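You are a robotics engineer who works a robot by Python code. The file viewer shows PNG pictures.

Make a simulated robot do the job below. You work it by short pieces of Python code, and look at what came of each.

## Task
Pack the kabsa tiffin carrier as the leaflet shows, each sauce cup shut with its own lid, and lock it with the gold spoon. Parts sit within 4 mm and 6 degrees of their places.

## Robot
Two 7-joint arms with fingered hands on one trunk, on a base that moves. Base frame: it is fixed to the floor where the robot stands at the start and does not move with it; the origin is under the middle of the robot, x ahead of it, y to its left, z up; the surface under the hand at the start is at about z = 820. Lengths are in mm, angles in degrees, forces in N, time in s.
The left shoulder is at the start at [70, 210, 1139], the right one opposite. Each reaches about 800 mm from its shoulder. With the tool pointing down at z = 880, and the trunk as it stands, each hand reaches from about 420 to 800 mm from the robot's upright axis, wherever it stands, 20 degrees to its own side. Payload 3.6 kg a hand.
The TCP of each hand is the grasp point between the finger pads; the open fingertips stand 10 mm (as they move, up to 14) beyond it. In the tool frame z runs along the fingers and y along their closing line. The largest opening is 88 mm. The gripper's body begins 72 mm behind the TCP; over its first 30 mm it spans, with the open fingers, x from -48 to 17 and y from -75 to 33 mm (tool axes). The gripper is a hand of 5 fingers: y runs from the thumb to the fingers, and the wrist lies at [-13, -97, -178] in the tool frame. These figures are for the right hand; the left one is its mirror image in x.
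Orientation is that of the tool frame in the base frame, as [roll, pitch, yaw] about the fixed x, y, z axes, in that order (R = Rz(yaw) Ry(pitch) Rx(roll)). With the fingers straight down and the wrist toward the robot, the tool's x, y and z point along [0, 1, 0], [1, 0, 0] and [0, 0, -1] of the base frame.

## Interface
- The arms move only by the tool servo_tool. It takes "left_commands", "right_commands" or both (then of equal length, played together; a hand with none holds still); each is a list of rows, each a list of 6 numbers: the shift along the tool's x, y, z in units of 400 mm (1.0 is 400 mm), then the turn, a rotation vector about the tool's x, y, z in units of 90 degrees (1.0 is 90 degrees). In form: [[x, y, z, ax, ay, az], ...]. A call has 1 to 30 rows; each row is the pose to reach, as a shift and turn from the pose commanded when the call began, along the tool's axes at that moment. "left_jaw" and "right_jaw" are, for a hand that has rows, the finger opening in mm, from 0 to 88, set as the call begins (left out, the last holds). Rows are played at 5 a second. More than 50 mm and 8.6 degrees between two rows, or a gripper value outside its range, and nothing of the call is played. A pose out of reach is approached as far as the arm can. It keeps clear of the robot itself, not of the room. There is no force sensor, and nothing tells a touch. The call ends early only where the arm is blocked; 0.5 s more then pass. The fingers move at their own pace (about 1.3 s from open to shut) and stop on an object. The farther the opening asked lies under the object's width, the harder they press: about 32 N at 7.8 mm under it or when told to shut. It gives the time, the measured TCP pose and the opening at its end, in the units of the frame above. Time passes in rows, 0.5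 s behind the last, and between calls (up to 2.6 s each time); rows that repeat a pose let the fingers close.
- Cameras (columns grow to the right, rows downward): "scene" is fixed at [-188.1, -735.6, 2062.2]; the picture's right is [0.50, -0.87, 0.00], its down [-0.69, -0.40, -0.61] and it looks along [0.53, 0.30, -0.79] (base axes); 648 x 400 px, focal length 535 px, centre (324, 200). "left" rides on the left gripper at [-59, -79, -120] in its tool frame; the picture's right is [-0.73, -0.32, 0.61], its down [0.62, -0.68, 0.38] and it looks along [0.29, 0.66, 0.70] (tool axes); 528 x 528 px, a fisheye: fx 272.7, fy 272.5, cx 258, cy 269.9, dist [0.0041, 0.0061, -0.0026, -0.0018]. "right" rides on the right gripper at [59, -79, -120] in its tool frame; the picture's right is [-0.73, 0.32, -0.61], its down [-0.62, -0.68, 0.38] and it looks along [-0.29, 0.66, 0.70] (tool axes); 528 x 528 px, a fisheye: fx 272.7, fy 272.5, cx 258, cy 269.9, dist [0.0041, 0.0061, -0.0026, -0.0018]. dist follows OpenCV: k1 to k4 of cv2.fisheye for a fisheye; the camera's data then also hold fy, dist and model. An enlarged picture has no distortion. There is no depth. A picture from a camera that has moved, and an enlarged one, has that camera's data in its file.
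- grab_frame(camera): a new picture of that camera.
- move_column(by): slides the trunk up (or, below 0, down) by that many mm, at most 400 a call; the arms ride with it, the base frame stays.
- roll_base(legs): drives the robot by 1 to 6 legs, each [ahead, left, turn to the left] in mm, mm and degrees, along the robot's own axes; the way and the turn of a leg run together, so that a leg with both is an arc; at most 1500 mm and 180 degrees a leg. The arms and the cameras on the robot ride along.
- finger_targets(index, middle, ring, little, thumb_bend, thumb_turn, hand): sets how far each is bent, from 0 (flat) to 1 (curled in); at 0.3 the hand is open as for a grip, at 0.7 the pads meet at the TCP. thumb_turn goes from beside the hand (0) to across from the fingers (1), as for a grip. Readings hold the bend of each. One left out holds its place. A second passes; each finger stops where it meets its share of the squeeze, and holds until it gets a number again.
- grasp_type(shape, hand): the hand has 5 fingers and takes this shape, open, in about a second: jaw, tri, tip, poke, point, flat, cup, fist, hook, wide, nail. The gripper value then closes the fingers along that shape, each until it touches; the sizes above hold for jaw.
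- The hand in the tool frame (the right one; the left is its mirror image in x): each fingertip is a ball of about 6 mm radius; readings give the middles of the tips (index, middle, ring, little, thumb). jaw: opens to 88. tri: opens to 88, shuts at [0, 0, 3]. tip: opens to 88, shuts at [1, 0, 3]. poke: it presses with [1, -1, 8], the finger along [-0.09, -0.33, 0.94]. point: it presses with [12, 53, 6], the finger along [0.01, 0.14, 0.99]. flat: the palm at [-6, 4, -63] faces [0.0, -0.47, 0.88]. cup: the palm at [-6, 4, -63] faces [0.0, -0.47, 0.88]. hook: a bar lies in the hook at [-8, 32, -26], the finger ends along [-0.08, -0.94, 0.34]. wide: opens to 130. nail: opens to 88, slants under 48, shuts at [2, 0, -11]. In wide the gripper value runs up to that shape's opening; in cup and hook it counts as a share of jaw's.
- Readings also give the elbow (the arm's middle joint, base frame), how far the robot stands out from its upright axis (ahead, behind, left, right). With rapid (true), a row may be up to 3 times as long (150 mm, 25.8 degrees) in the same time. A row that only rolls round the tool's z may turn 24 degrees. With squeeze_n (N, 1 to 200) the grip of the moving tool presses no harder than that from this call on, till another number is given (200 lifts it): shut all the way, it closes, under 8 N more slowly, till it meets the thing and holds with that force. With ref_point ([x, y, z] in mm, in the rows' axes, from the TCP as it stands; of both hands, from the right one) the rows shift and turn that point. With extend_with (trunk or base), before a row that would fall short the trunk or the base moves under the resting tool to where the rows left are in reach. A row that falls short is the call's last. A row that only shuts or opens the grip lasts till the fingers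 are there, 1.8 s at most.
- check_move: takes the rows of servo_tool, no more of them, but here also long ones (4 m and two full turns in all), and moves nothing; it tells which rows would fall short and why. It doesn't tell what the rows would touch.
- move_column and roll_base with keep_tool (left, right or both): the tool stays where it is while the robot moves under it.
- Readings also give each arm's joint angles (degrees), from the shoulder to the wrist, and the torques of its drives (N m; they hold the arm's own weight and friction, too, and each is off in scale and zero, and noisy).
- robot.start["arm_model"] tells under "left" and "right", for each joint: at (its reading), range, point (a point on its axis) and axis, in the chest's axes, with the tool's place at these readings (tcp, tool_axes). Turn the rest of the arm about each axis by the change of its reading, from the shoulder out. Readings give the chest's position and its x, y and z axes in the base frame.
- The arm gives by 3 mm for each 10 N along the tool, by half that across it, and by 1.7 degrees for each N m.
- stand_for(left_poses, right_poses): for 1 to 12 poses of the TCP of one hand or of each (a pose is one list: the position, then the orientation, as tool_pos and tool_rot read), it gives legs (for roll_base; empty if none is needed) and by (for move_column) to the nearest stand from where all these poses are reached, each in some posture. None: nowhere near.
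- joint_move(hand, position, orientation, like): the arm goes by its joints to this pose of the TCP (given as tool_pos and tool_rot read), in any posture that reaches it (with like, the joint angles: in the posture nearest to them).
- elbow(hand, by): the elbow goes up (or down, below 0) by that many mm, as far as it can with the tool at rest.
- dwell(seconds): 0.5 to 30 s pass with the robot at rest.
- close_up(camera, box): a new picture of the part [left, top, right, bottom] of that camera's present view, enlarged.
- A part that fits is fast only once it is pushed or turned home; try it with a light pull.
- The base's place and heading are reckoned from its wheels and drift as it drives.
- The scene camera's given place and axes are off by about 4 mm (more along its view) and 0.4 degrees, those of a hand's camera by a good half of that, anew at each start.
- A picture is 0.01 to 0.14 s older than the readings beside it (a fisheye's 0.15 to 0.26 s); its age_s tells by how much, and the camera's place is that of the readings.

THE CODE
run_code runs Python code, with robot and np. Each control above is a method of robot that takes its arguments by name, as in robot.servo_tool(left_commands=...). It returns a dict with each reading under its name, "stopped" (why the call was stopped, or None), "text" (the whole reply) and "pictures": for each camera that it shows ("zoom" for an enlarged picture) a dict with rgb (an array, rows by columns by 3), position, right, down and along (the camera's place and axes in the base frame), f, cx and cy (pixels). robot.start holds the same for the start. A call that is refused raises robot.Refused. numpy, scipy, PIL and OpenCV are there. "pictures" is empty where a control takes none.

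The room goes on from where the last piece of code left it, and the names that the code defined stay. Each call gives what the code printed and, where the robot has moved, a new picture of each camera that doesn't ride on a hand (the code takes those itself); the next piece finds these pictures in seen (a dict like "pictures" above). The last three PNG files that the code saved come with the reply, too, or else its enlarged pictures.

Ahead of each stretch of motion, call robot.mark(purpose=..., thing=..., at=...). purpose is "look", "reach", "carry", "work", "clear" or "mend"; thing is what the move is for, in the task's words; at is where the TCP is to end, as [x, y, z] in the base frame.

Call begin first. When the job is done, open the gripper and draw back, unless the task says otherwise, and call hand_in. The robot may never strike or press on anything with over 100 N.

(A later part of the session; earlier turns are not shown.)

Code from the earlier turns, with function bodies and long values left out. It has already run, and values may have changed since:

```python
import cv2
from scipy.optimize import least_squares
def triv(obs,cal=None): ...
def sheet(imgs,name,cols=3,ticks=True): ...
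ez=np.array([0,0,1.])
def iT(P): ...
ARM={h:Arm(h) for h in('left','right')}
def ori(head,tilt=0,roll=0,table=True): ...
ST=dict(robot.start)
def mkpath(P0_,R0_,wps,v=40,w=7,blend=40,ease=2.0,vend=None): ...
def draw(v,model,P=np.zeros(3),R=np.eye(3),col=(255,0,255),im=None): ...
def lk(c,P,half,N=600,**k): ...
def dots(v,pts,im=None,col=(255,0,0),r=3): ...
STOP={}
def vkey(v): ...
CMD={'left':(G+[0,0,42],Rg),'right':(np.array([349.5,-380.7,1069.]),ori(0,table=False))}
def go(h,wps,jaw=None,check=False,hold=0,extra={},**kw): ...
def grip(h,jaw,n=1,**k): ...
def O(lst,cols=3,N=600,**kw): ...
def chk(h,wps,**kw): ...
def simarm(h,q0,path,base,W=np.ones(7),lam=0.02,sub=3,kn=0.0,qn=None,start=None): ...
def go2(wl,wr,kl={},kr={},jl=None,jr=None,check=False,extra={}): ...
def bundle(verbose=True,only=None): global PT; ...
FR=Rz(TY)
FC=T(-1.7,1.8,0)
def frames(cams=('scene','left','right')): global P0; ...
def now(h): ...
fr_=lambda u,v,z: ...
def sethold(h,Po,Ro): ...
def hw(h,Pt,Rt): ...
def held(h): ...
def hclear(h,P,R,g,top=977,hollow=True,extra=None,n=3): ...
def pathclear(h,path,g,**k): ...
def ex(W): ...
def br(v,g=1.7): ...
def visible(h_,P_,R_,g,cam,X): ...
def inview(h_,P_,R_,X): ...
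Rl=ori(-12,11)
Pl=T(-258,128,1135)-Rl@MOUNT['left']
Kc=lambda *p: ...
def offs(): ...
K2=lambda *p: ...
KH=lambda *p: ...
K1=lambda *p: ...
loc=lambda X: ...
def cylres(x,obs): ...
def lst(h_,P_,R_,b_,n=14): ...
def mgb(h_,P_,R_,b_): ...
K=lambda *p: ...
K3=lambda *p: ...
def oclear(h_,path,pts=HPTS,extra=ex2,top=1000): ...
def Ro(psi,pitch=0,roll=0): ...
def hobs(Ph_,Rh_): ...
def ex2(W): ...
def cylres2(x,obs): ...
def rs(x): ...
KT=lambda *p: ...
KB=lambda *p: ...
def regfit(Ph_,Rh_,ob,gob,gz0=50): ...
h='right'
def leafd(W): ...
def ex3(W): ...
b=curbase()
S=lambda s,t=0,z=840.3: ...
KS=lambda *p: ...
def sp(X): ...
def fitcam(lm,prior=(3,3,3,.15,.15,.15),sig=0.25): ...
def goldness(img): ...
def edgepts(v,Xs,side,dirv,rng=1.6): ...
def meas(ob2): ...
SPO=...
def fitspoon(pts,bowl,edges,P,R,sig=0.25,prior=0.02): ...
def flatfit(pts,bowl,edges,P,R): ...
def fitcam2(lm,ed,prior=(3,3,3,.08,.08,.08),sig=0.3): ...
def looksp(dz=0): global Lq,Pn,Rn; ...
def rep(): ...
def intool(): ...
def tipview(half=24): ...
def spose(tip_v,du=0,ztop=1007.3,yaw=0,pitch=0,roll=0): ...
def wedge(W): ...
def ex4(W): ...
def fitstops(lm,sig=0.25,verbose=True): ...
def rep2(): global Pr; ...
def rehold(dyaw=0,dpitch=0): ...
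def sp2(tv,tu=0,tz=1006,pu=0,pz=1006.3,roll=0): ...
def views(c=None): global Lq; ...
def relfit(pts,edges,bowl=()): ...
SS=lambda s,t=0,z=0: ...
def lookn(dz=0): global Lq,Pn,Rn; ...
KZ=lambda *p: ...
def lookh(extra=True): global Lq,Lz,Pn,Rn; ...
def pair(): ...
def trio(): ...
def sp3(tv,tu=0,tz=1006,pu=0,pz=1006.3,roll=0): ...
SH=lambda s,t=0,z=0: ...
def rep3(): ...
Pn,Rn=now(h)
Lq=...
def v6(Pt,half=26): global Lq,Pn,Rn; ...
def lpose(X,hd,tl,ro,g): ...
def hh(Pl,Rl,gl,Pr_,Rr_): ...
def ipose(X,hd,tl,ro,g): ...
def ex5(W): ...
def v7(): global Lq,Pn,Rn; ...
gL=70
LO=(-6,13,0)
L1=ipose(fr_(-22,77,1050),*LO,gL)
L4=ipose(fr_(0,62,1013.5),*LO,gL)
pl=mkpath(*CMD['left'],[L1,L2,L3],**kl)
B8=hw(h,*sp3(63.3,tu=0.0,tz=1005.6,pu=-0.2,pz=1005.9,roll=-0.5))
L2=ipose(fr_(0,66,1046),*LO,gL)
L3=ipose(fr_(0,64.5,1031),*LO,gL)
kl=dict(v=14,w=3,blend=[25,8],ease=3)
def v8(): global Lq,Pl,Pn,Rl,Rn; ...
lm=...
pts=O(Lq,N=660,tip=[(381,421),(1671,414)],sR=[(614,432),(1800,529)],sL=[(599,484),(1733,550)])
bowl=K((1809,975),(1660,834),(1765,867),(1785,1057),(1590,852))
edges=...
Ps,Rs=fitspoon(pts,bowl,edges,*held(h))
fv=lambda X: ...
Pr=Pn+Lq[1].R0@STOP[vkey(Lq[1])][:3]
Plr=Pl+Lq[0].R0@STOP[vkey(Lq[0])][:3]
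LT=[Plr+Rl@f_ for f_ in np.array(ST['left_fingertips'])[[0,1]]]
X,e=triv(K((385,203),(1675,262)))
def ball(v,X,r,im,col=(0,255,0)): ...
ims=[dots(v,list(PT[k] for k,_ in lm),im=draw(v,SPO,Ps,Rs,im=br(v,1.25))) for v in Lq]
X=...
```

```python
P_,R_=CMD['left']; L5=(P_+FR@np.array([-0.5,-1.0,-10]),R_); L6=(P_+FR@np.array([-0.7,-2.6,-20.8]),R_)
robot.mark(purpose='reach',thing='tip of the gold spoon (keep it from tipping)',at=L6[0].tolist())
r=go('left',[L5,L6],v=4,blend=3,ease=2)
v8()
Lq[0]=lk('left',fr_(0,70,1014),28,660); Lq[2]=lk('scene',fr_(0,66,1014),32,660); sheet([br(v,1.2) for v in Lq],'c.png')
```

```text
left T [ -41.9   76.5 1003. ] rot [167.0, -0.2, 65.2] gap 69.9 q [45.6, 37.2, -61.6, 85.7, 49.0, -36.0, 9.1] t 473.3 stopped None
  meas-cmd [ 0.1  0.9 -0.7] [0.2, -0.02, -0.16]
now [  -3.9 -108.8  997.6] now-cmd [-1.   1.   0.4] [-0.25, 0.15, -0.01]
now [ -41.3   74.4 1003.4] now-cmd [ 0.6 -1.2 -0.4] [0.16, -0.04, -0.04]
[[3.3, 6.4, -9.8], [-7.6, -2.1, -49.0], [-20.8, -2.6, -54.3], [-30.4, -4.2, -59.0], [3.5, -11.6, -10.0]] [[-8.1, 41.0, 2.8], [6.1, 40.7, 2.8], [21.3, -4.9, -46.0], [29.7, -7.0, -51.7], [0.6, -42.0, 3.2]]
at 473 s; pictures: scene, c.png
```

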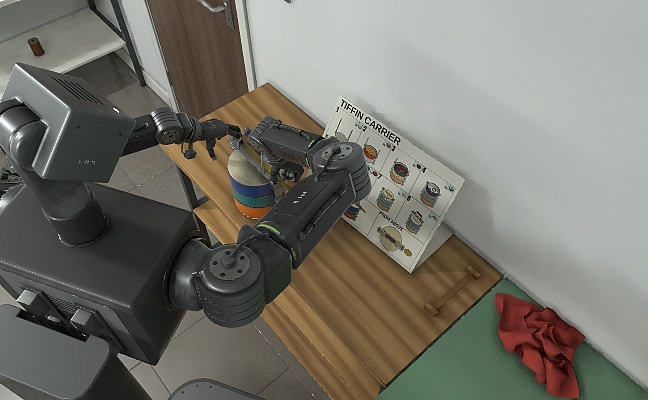

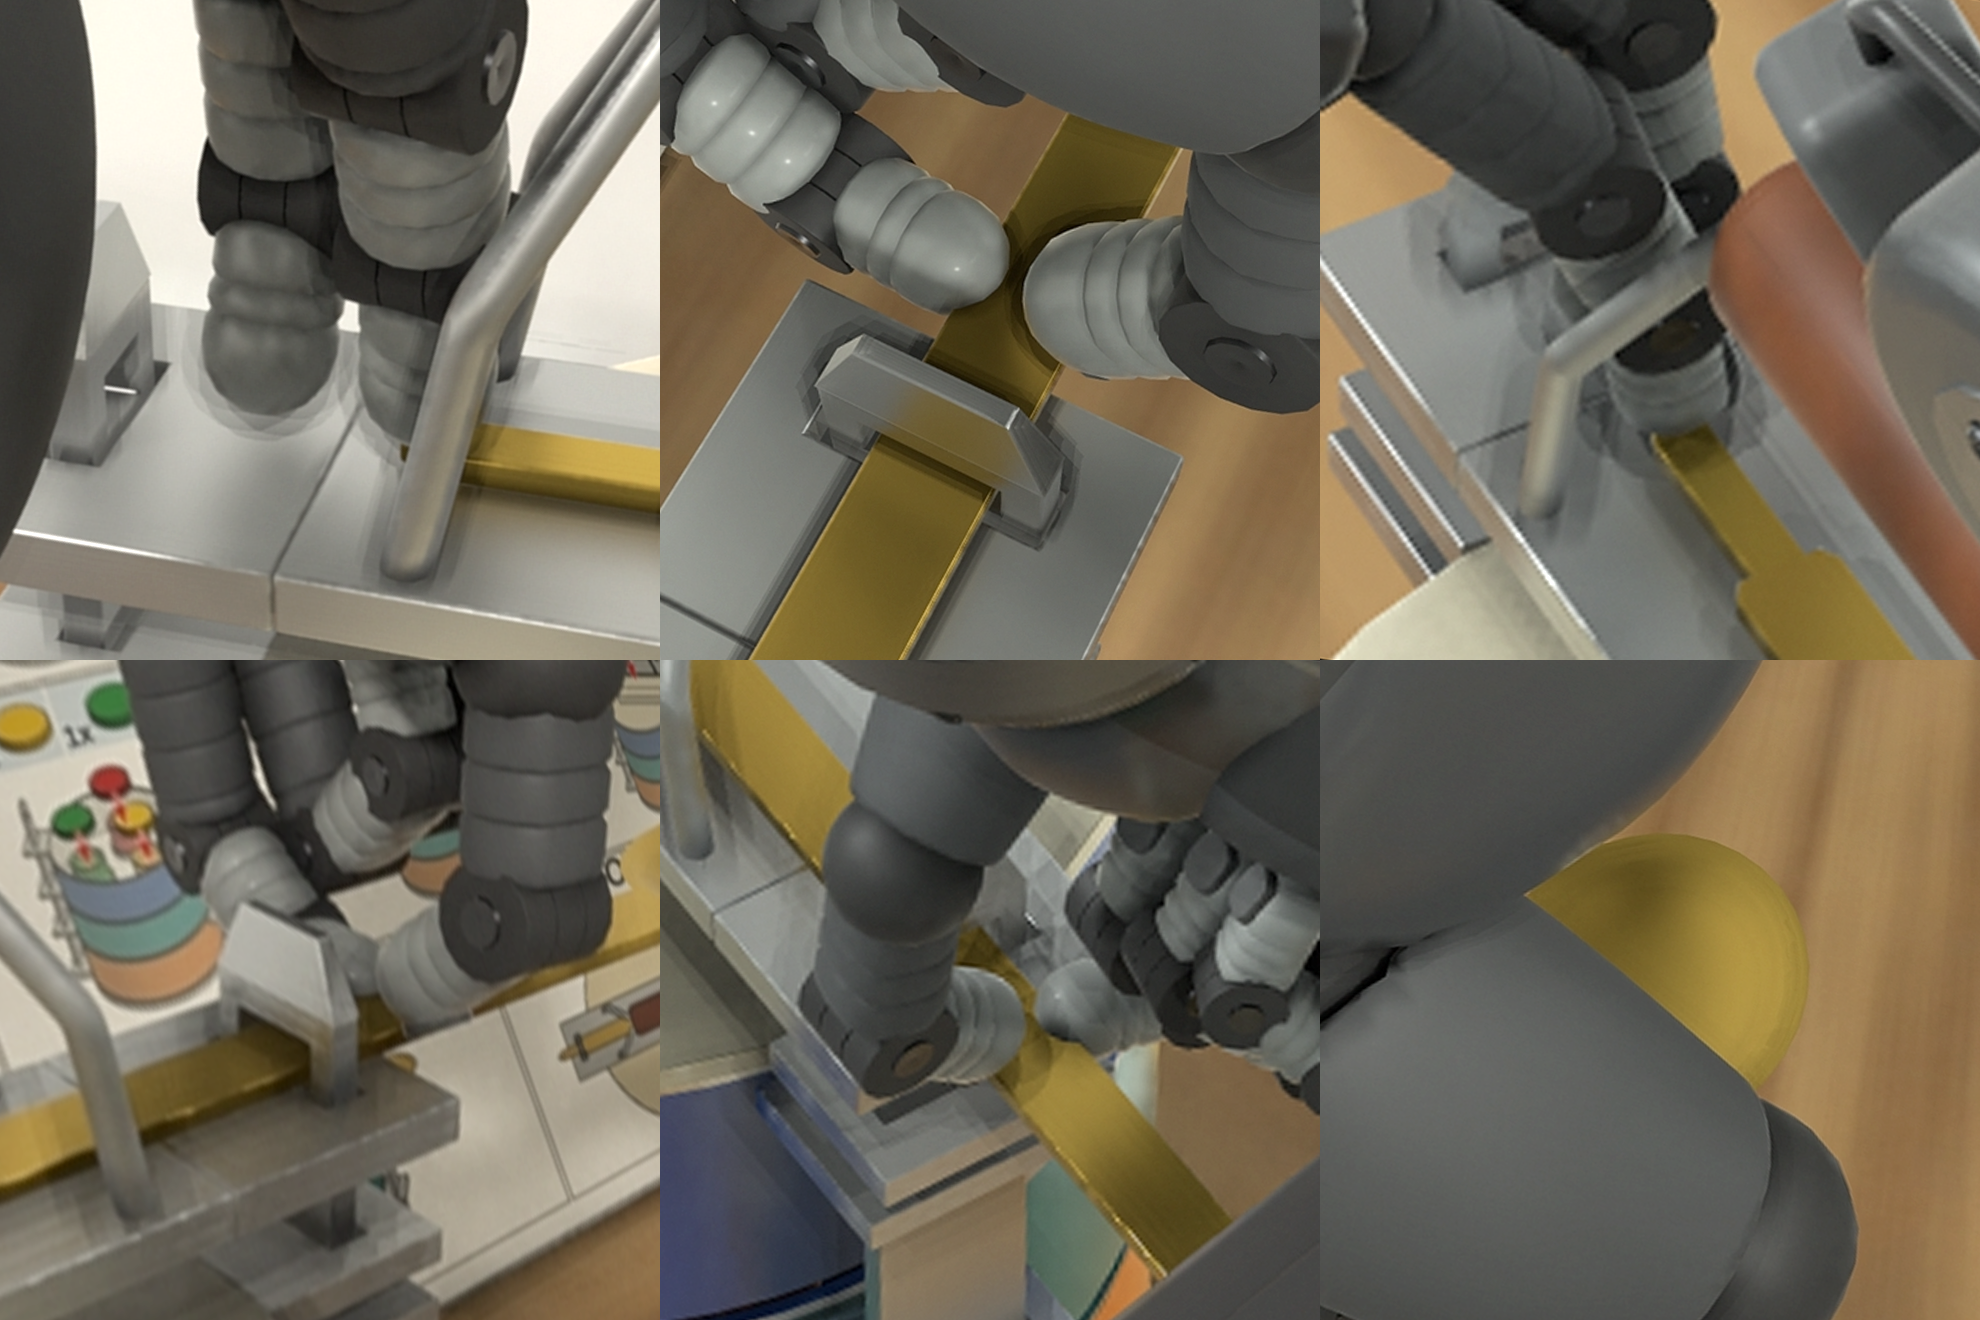

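```python
robot.mark(purpose='clear',thing='gold spoon (let go of the shaft to push from the bowl)',at=CMD[h][0].tolist())
r=grip(h,14,n=1)
def v9(vb=-187):
    global Lq,Pn,Rn,Pl,Rl
    frames(); Pn,Rn=now(h); Pl,Rl=now('left'); Pt=fr_(0,-102,1008)
    Lq=[lk('left',fr_(0,74,1010),28,660),lk('right',Pt,30,660),lk('scene',fr_(0,70,1012),32,660),lk('left',fr_(0,-110,1010),45,660),lk('scene',fr_(0,-125,1006),50,660),lk('right',fr_(0,vb,1005),40,660)]
    sheet([br(v,1.2) for v in Lq],'c.png')
v9()
```

```text
right T [  -2.  -109.3  996.2] rot [-159.6, -0.1, 67.7] gap 15.8 q [83.0, 18.7, -111.1, 79.7, 69.3, -68.4, 103.1] t 475.0 stopped None
[[1.7, 13.7, -9.6], [-7.2, -3.5, -39.5], [-20.5, -5.7, -48.9], [-31.5, -5.8, -54.2], [1.7, -13.5, -11.9]]
now [  -3.8 -108.8  997.8] now-cmd [-0.9  1.1  0.6] [-0.25, 0.14, -0.0]
now [ -41.3   74.3 1003.2] now-cmd [ 0.6 -1.3 -0.5] [0.15, -0.03, -0.03]
at 475 s; pictures: scene, c.png
```

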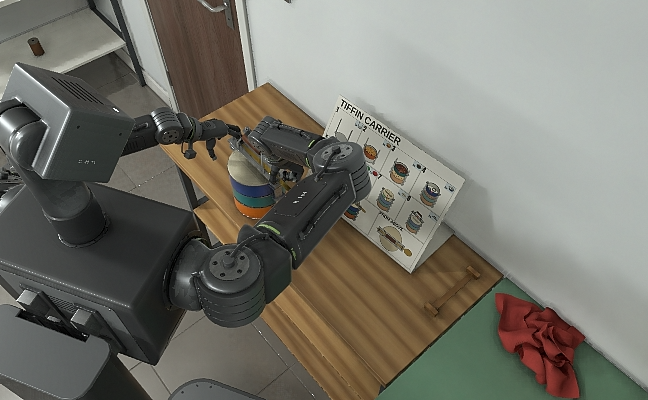

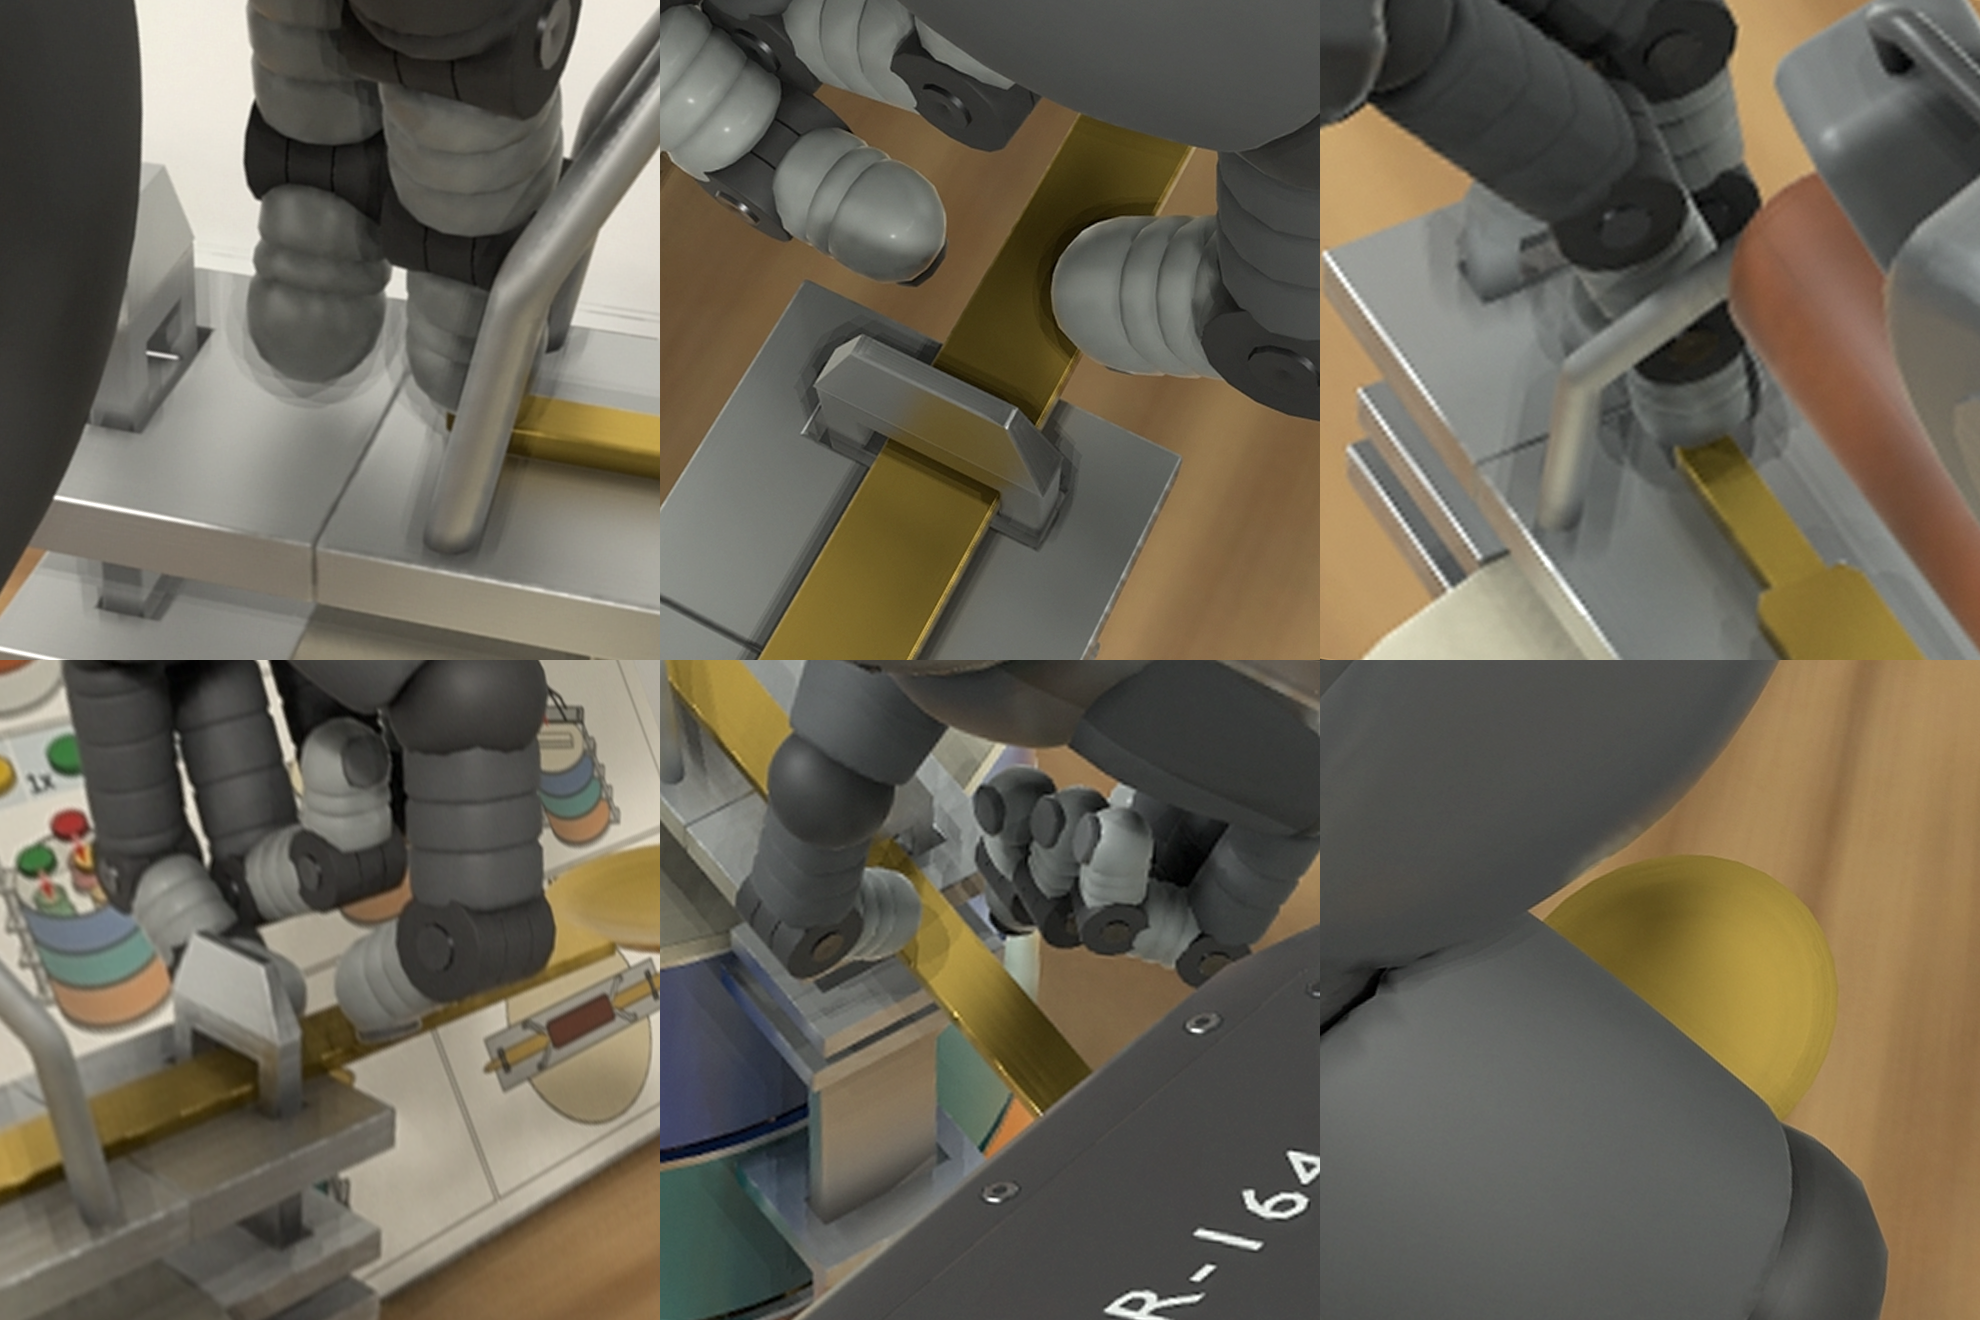

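```python
offR=Pr-CMD[h][0]; print('offset',FR.T@offR)
FT=np.array(ST['right_fingertips'])[[0,4]]; mid_=FT.mean(0)
def vpose(u,v,z,tl=2,hd=0):
    R=ori(hd,tl,0); return fr_(u,v,z)-R@mid_-offR,R
for tl in (-5,0,3,5):
    print(tl,[mgb(h,*vpose(-1.9,v_,1005.3,tl),b) for v_ in (-228,-200,-165)])
P_,R_=CMD[h]; print(fv(P_+offR+R_@mid_))
C1=vpose(-0.5,-118,1030,-16); C2=vpose(-1.9,-226,1027,1); C3=vpose(-1.9,-228,1006,2); C4=vpose(-1.7,-163,1005.5,2)
kc=dict(v=14,w=3,blend=[10,10],ease=2.5); path=mkpath(P_,R_,[C1,C2,C3],**kc); print(len(path),chk(h,[C1,C2,C3,C4],v=14,w=3))
for P,R in path: print([fv(P+offR+R@f).tolist() for f in FT])
for q,e,el in simarm(h,ST[[k for k in ST if 'right' in k and 'joint' in k][0]],mkpath(P_,R_,[C1,C2,C3,C4],v=30),b,start=CMD[h])[::2]: print(q.round(0),round(e,1))
print([hh(*CMD['left'],gL,*c) for c in (C1,C2,C4)])
```

```text
offset [-0.1 -0.   1. ]
-5 [13, 14, 15]
0 [10, 11, 12]
3 [9, 10, 11]
5 [7, 8, 9]
[   2.6 -110.4 1008.2]
14 every row is in reach
[[14.7, -111.8, 1004.7], [-10.1, -110.5, 1016.1]]
[[13.9, -113.9, 1011.5], [-11.2, -113.0, 1022.4]]
[[12.7, -118.7, 1021.8], [-12.8, -118.5, 1031.7]]
[[12.3, -128.8, 1025.3], [-13.5, -128.8, 1034.2]]
[[12.3, -142.3, 1025.4], [-13.9, -142.3, 1033.4]]
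[[12.2, -155.7, 1025.5], [-14.2, -155.7, 1032.6]]
[[12.2, -169.1, 1025.7], [-14.5, -169.1, 1031.7]]
[[12.1, -182.6, 1025.8], [-14.7, -182.6, 1030.8]]
[[12.0, -196.0, 1025.9], [-15.0, -196.0, 1030.0]]
[[11.9, -209.5, 1026.0], [-15.2, -209.5, 1029.1]]
[[11.7, -221.8, 1024.9], [-15.5, -221.8, 1027.0]]
[[11.7, -227.0, 1015.9], [-15.5, -227.0, 1017.5]]
[[11.7, -227.7, 1008.0], [-15.5, -227.7, 1009.4]]
[[11.7, -228.0, 1005.3], [-15.5, -228.0, 1006.7]]
[  84.   19. -111.   82.   68.  -69.  104.] 0.0
[  88.   25. -115.   95.   59.  -72.  112.] 0.0
[  89.   33. -121.  110.   44.  -76.  122.] 0.0
[  87.   33. -124.  111.   37.  -78.  127.] 0.0
[  85.   25. -121.  102.   41.  -78.  125.] 0.0
[(118, 'cam', 'cam'), (172, 'cam', 'cam'), (111, 'cam', 'cam')]
at 475 s; pictures: scene
```

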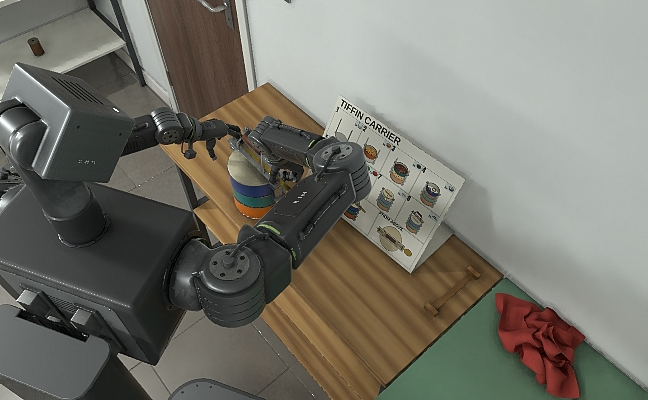

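```python
C1=vpose(2,-117,1028,-18); C2=vpose(-1.9,-224,1025,-1); C3=vpose(-1.9,-225,1005.8,0)
robot.mark(purpose='reach',thing='bowl end of the gold spoon',at=C3[0].tolist())
r=go(h,[C1,C2,C3],v=14,w=3,blend=[9,8],ease=2.5)
def v10(vb=-212,vt=74):
    global Lq,Pn,Rn,Pl,Rl
    frames(); Pn,Rn=now(h); Pl,Rl=now('left'); Pt=fr_(0,-100,1008); print(ST['right_fingertips'])
    Lq=[lk('left',fr_(0,vt,1010),28,660),lk('right',Pt,30,660),lk('scene',fr_(0,vt-4,1012),32,660),lk('left',fr_(0,vb+10,1008),40,660),lk('scene',fr_(0,vb+10,1006),45,660),lk('right',fr_(0,vb+8,1005),38,660)]
    sheet([br(v,1.2) for v in Lq],'c.png')
v10()
```

```text
right T [  -2.3 -225.   995.3] rot [179.9, 0.2, 71.4] gap 15.8 q [88.0, 34.3, -124.8, 111.0, 38.2, -76.1, 126.0] t 478.2 stopped None
  meas-cmd [ 1.2 -0.1  1.3] [-0.2, -0.1, 0.04]
now [  -3.  -225.5  995.8] now-cmd [ 0.6 -0.6  1.7] [-0.14, -0.17, 0.14]
now [ -41.1   74.1 1003.3] now-cmd [ 0.8 -1.5 -0.4] [0.17, -0.02, -0.03]
[[1.7, 13.7, -9.6], [-7.2, -3.5, -39.5], [-20.7, -5.4, -47.7], [-30.3, -6.8, -51.5], [1.7, -13.5, -11.9]]
at 478 s; pictures: scene, c.png
```

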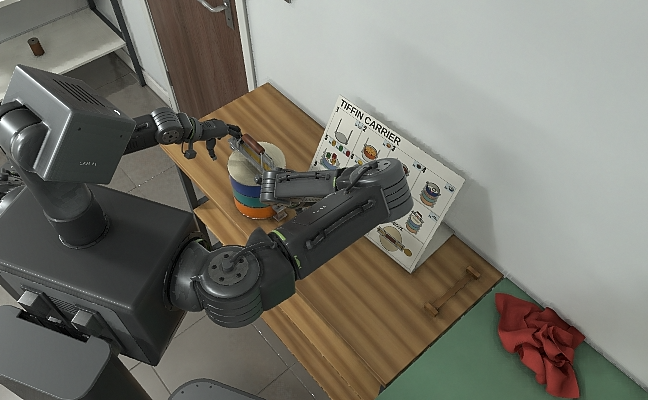

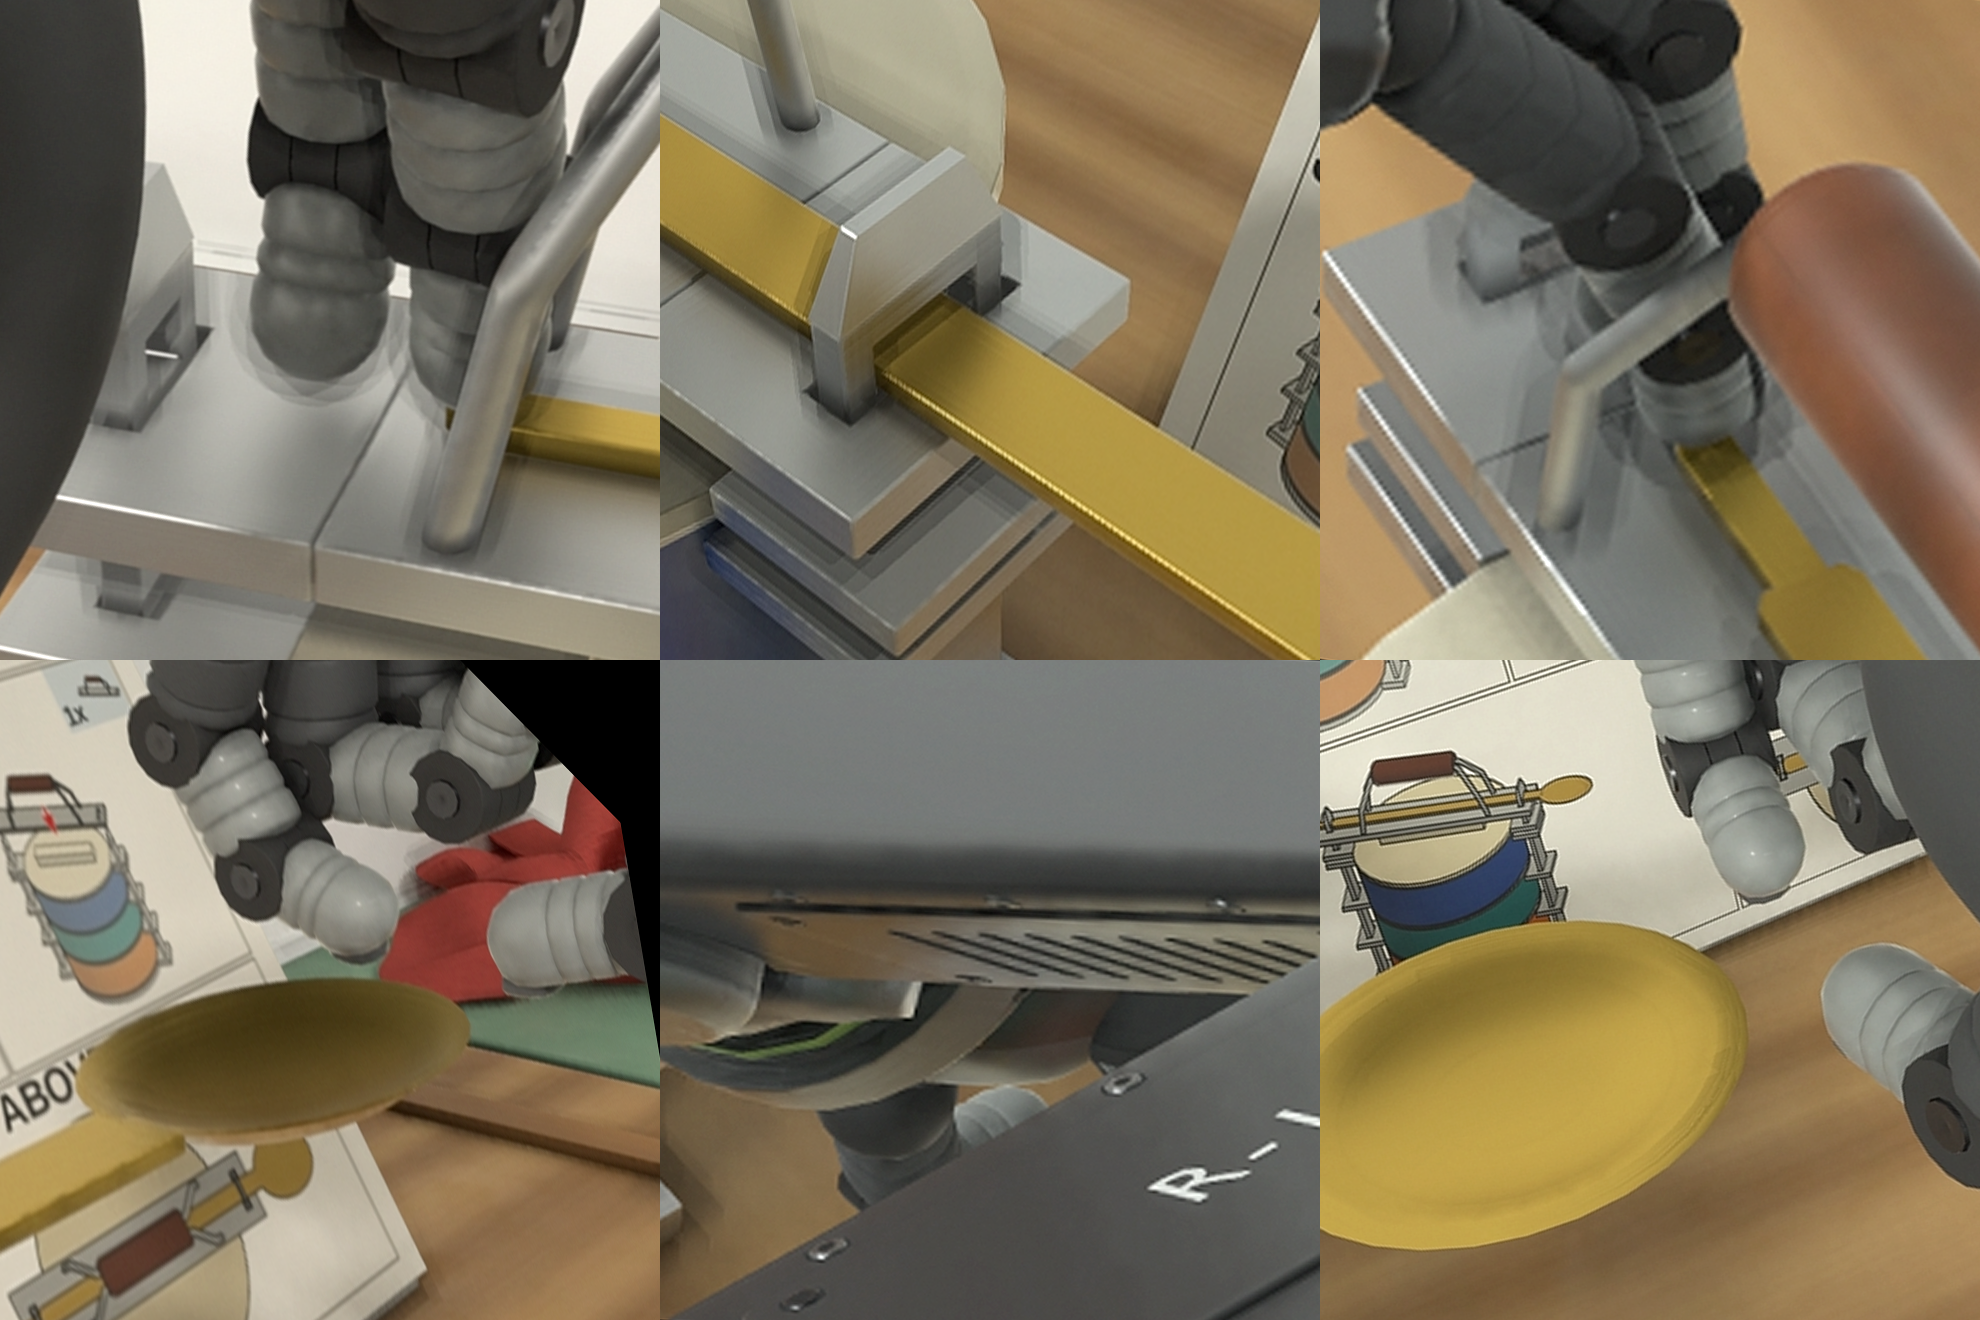

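```python
lm=O(Lq,N=660,wt_ni=[(841,229)],wt_no=[(855,238)],wt_fi=[(949,148)],wt_fo=[(965,157)],wb_no=[(836,337)],wb_ni=[(810,320)],wb_fo=[(1001,211)],hwn=[(852,522)],hwf=[(1129,281)],s_wno=[(852,427)],s_wfo=[(1020,286)],e_no_t=[(873,349)],e_fo_t=[(978,257)],
  nt_fi=[(161,163)],s_nni=[(141,432),(1485,302)],s_nfi=[(213,328)],hnn=[(1323,255)])
fitstops(lm)
pts=O(Lq,N=660,sR=[(1843,563)],sL=[(1760,595)])
bowl=K((1746,1020),(1720,970),(1660,933),(1580,922),(1450,942),(1340,990),(1700,1120),(1600,1200),(1450,1249),(1330,1234))
edges=[((-5.8,-0.1),o) for o in K((660,116),(835,225),(950,299),(1319,528))]+[((5.8,-2.4),o) for o in K((660,240),(805,335),(890,392),(1290,659))]+[((-2.85,-0.1),o) for o in K((659,413))]+[((2.85,-2.4),o) for o in K((659,478),(510,457))]
Ps,Rs=fitspoon(pts,bowl,edges,*sp3(63.5,tu=0,tz=1005.4,pu=-1,pz=1003.9)); rep3(); print('bowl end',fv(Ps+Rs@[-54,0,0]))
Pr=Pn+Lq[1].R0@STOP[vkey(Lq[1])][:3]; RT=[Pr+Rn@f_ for f_ in np.array(ST['right_fingertips'])[[0,4]]]; print('R tips',[fv(x).tolist() for x in RT],[ (Rs.T@(x-Ps)).round(1).tolist() for x in RT])
for o in (K((1755,848),(358,910)),K((1868,995),(533,935))): X,e=triv(o); print(fv(X),e,(Rs.T@(X-Ps)).round(1))
ims=[dots(v,list(PT[k] for k,_ in lm),im=draw(v,SPO,Ps,Rs,im=br(v,1.25))) for v in Lq]
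for i in (3,5):
    for X in RT: ims[i]=ball(Lq[i],X,6,ims[i])
sheet(ims,'c.png')
```

```text
[('left', [-0.79, -0.02, 0.29, -0.0, -0.01, 0.01]), ('right', [1.19, -1.38, 0.39, -0.04, -0.0, 0.04]), ('scene', [-0.02, -0.26, -0.06, 0.0, -0.0, 0.0])] 
 res [0.0, -0.3, 0.3, -0.2, -0.1, -0.0, 0.0, 0.0, 0.4, 0.1, -0.0, -0.2, -0.0, 0.2, -0.3, 0.1, 0.3, -0.0, -0.2, -0.2, -0.0, 0.1, 0.0, -0.3, -0.3, 0.8, 0.2, 0.1, -0.2, -0.2, 0.1, 0.2, -0.0, 0.1, -0.1, -0.3]
neck [  -2.5 -157.  1005.4] tip [  -0.7   67.2 1004.7] roll,pitch,yaw [ 0.2  0.2 89.5] sd [0.4 0.4 0.7 0.2 1.  0.2] 
 res [-0.1, -0.3, -0.1, -0.4, 0.3, 0.2, 0.1, -0.2, -0.1, 0.7, -0.6, -0.4, 0.4, 0.6, 0.5, 0.3, 0.4, 0.1, 0.4, 0.0, -0.1, -0.5, -0.7, -0.4, 0.0]
tip [1.0, 65.4, 1003.5] shoulder [0.8, 40.7, 1003.5] pinch [-0.4, -108.3, 1004.0] rpy [ 0.2  0.2 -0.5]
bowl end [  -1.3 -212.8 1005.5]
R tips [[14.0, -225.6, 1006.4], [-13.2, -225.7, 1008.6]] [[-66.7, -15.3, 0.9], [-67.0, 11.9, 3.0]]
[  11.2 -223.2 1011.2] [0.6, 0.6] [-64.3 -12.6   5.7]
[ -14.6 -223.1 1012.4] [0.75, 0.75] [-64.4  13.3   6.8]
at 478 s; pictures: c.png
```

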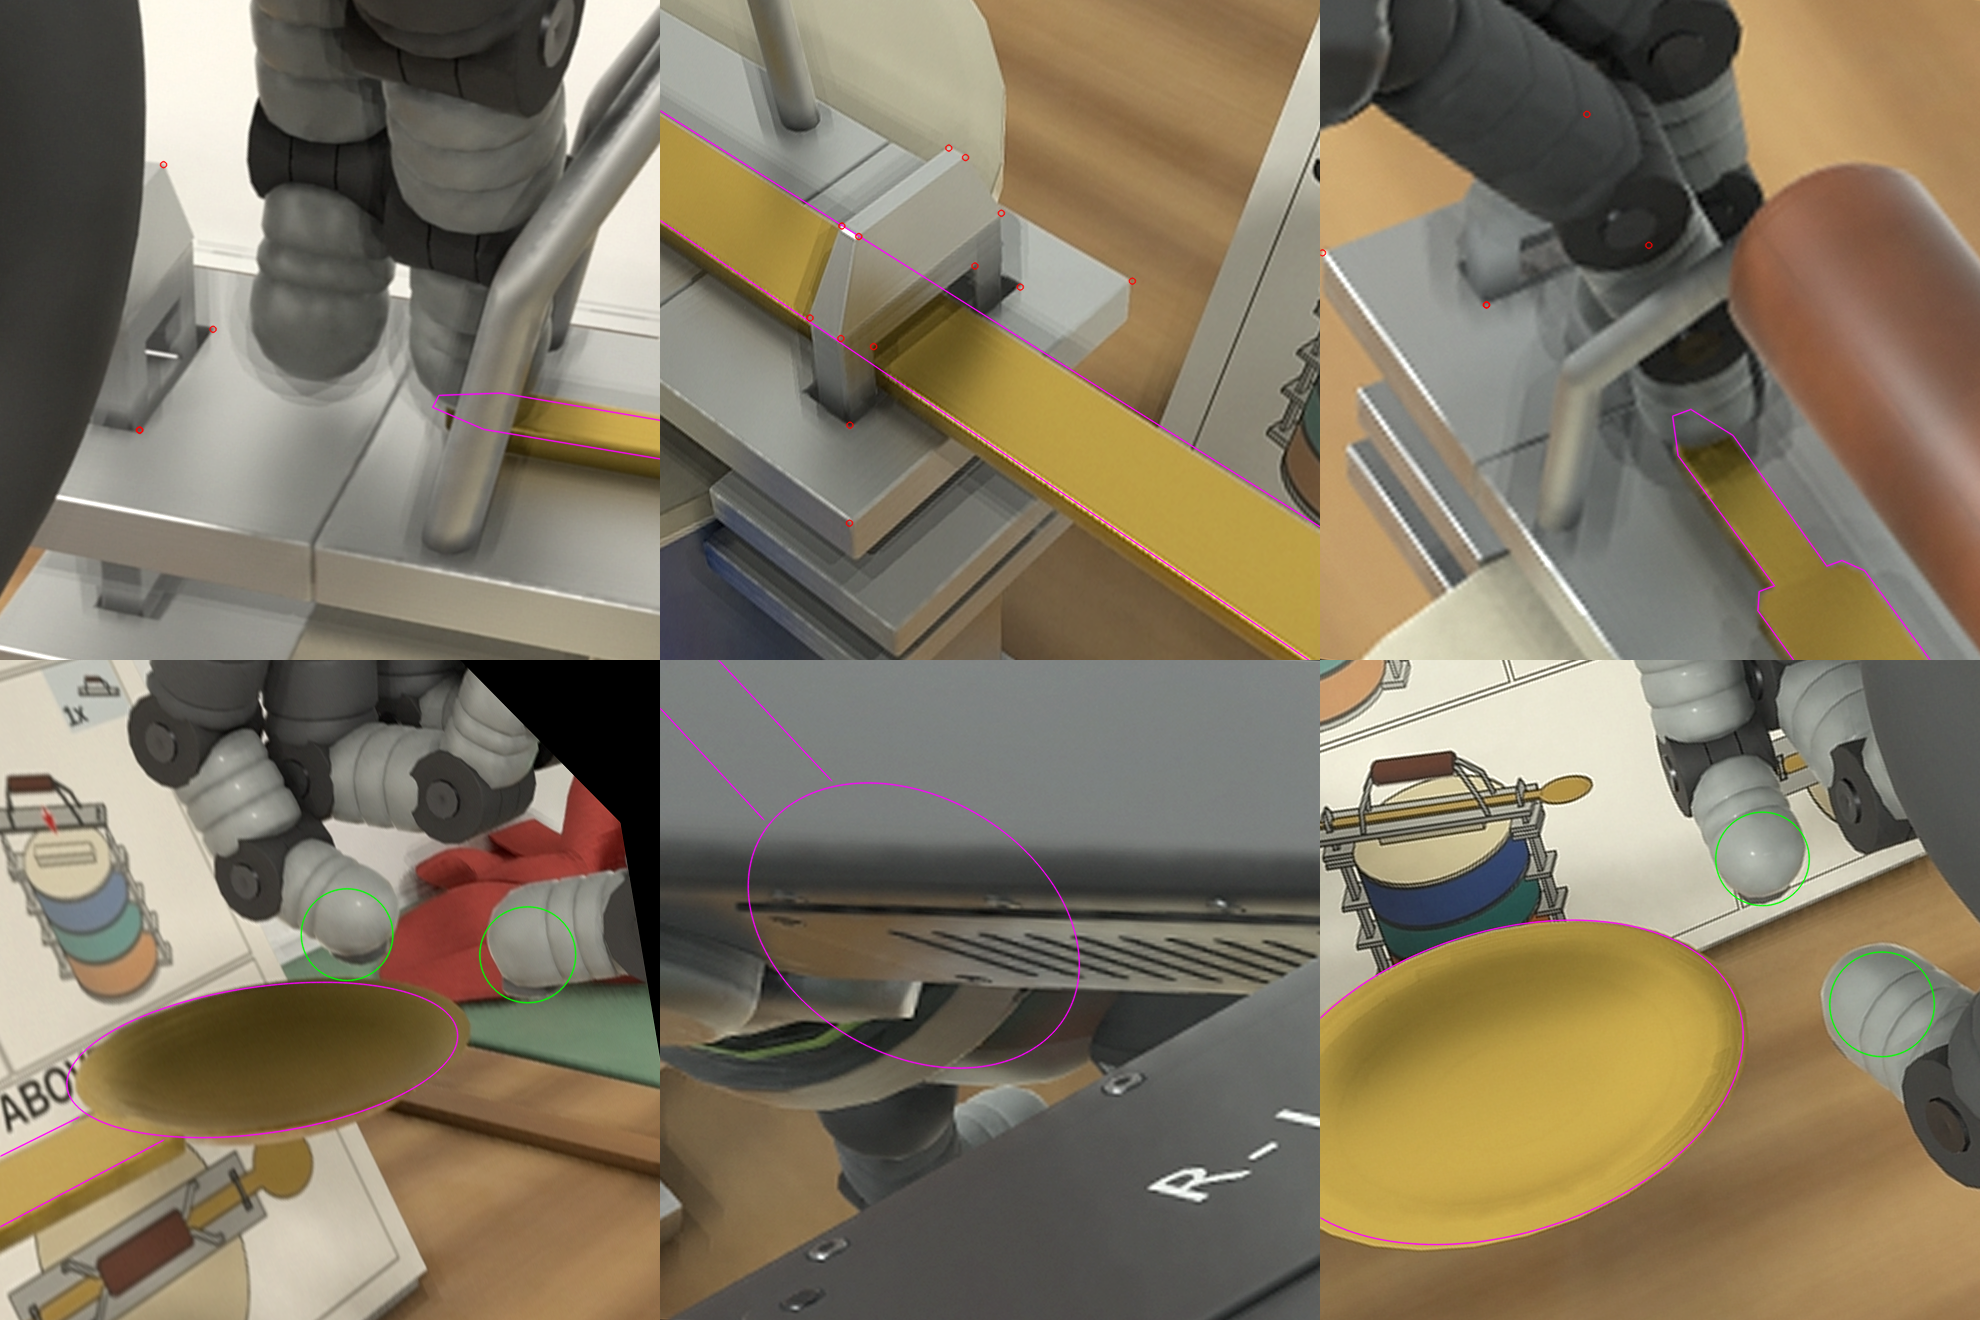

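```python
bl=K((469,1027),(400,988),(320,978),(200,990),(100,1040),(78,1075),(130,1120),(260,1130),(380,1102),(450,1062))
def fitbowl(obs,c0):
    def res(x):
        out=[]
        for v,a,c in obs:
            X=fv_(v.onplane(a,c,fr_(0,0,x[2]),ez))-x[:3]; out.append((np.hypot(X[0]/x[3],X[1]/x[4])-1)*22)
        return np.r_[out,(x[3]-20)*.3,(x[4]-27)*.3]
    s=least_squares(res,np.r_[c0,20,27]); print('bowl centre',s.x.round(1),'res',s.fun.round(1).tolist()); return s.x
fv_=lambda X:FR.T@(X-FC)
xb=fitbowl(bowl+bl,[-1.5,-186,1005.5])
for o in (K((1755,848),(358,910)),K((1868,995),(533,935))): X,e=triv(o); print((fv_(X)-xb[:3]).round(1))
```

```text
bowl centre [  -1.9 -185.5 1006.3   20.    26.9] res [0.4, 0.3, 0.2, -0.3, -0.2, 1.1, -1.1, -1.0, 0.1, 0.6, 0.9, -0.7, -0.3, 0.8, -0.8, -0.7, -0.5, 0.3, 0.2, 0.4, 0.0, -0.0]
[ 13.1 -37.7   4.9]
[-12.7 -37.5   6.1]
at 478 s; pictures: none, as the robot has not moved
```

```python
P_,R_=CMD[h]; D1=(P_+FR@np.array([-0.2,5,-4.3]),R_); D2=(P_+FR@np.array([0,21.5,-4.3]),R_)
Pl_,Rl_=CMD['left']; L7=(Pl_+np.array([0,0,1.5]),Rl_)
robot.mark(purpose='work',thing='gold spoon (push it on by its bowl)',at=D2[0].tolist())
r=go2([L7],[D1,D2],kl=dict(v=1,ease=1),kr=dict(v=3,blend=2,ease=1.5))
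v10(-195,78)
```

```text
left T [ -43.1   75.4 1004.7] rot [167.0, -0.2, 65.2] gap 70.0 q [46.7, 37.9, -63.0, 86.5, 48.9, -35.9, 10.7] t 480.5 stopped None
  meas-cmd [-1.2 -0.2 -0.5]
right T [  -3.  -204.   990.2] rot [179.9, 0.2, 71.4] gap 15.9 q [86.4, 30.7, -123.1, 107.3, 39.4, -76.3, 125.6] t 480.5 stopped None
  meas-cmd [ 0.6 -0.7  0.5]
now [  -4.7 -202.9  991.2] now-cmd [-1.1  0.5  1.4] [-0.06, -0.07, 0.18]
now [ -42.2   75.1 1005.3] now-cmd [-0.2 -0.5  0.1] [0.19, -0.12, -0.04]
[[1.7, 13.7, -9.6], [-7.2, -3.5, -39.5], [-20.7, -5.4, -47.7], [-30.3, -6.8, -51.5], [1.7, -13.5, -11.9]]
at 480 s; pictures: scene, c.png
```

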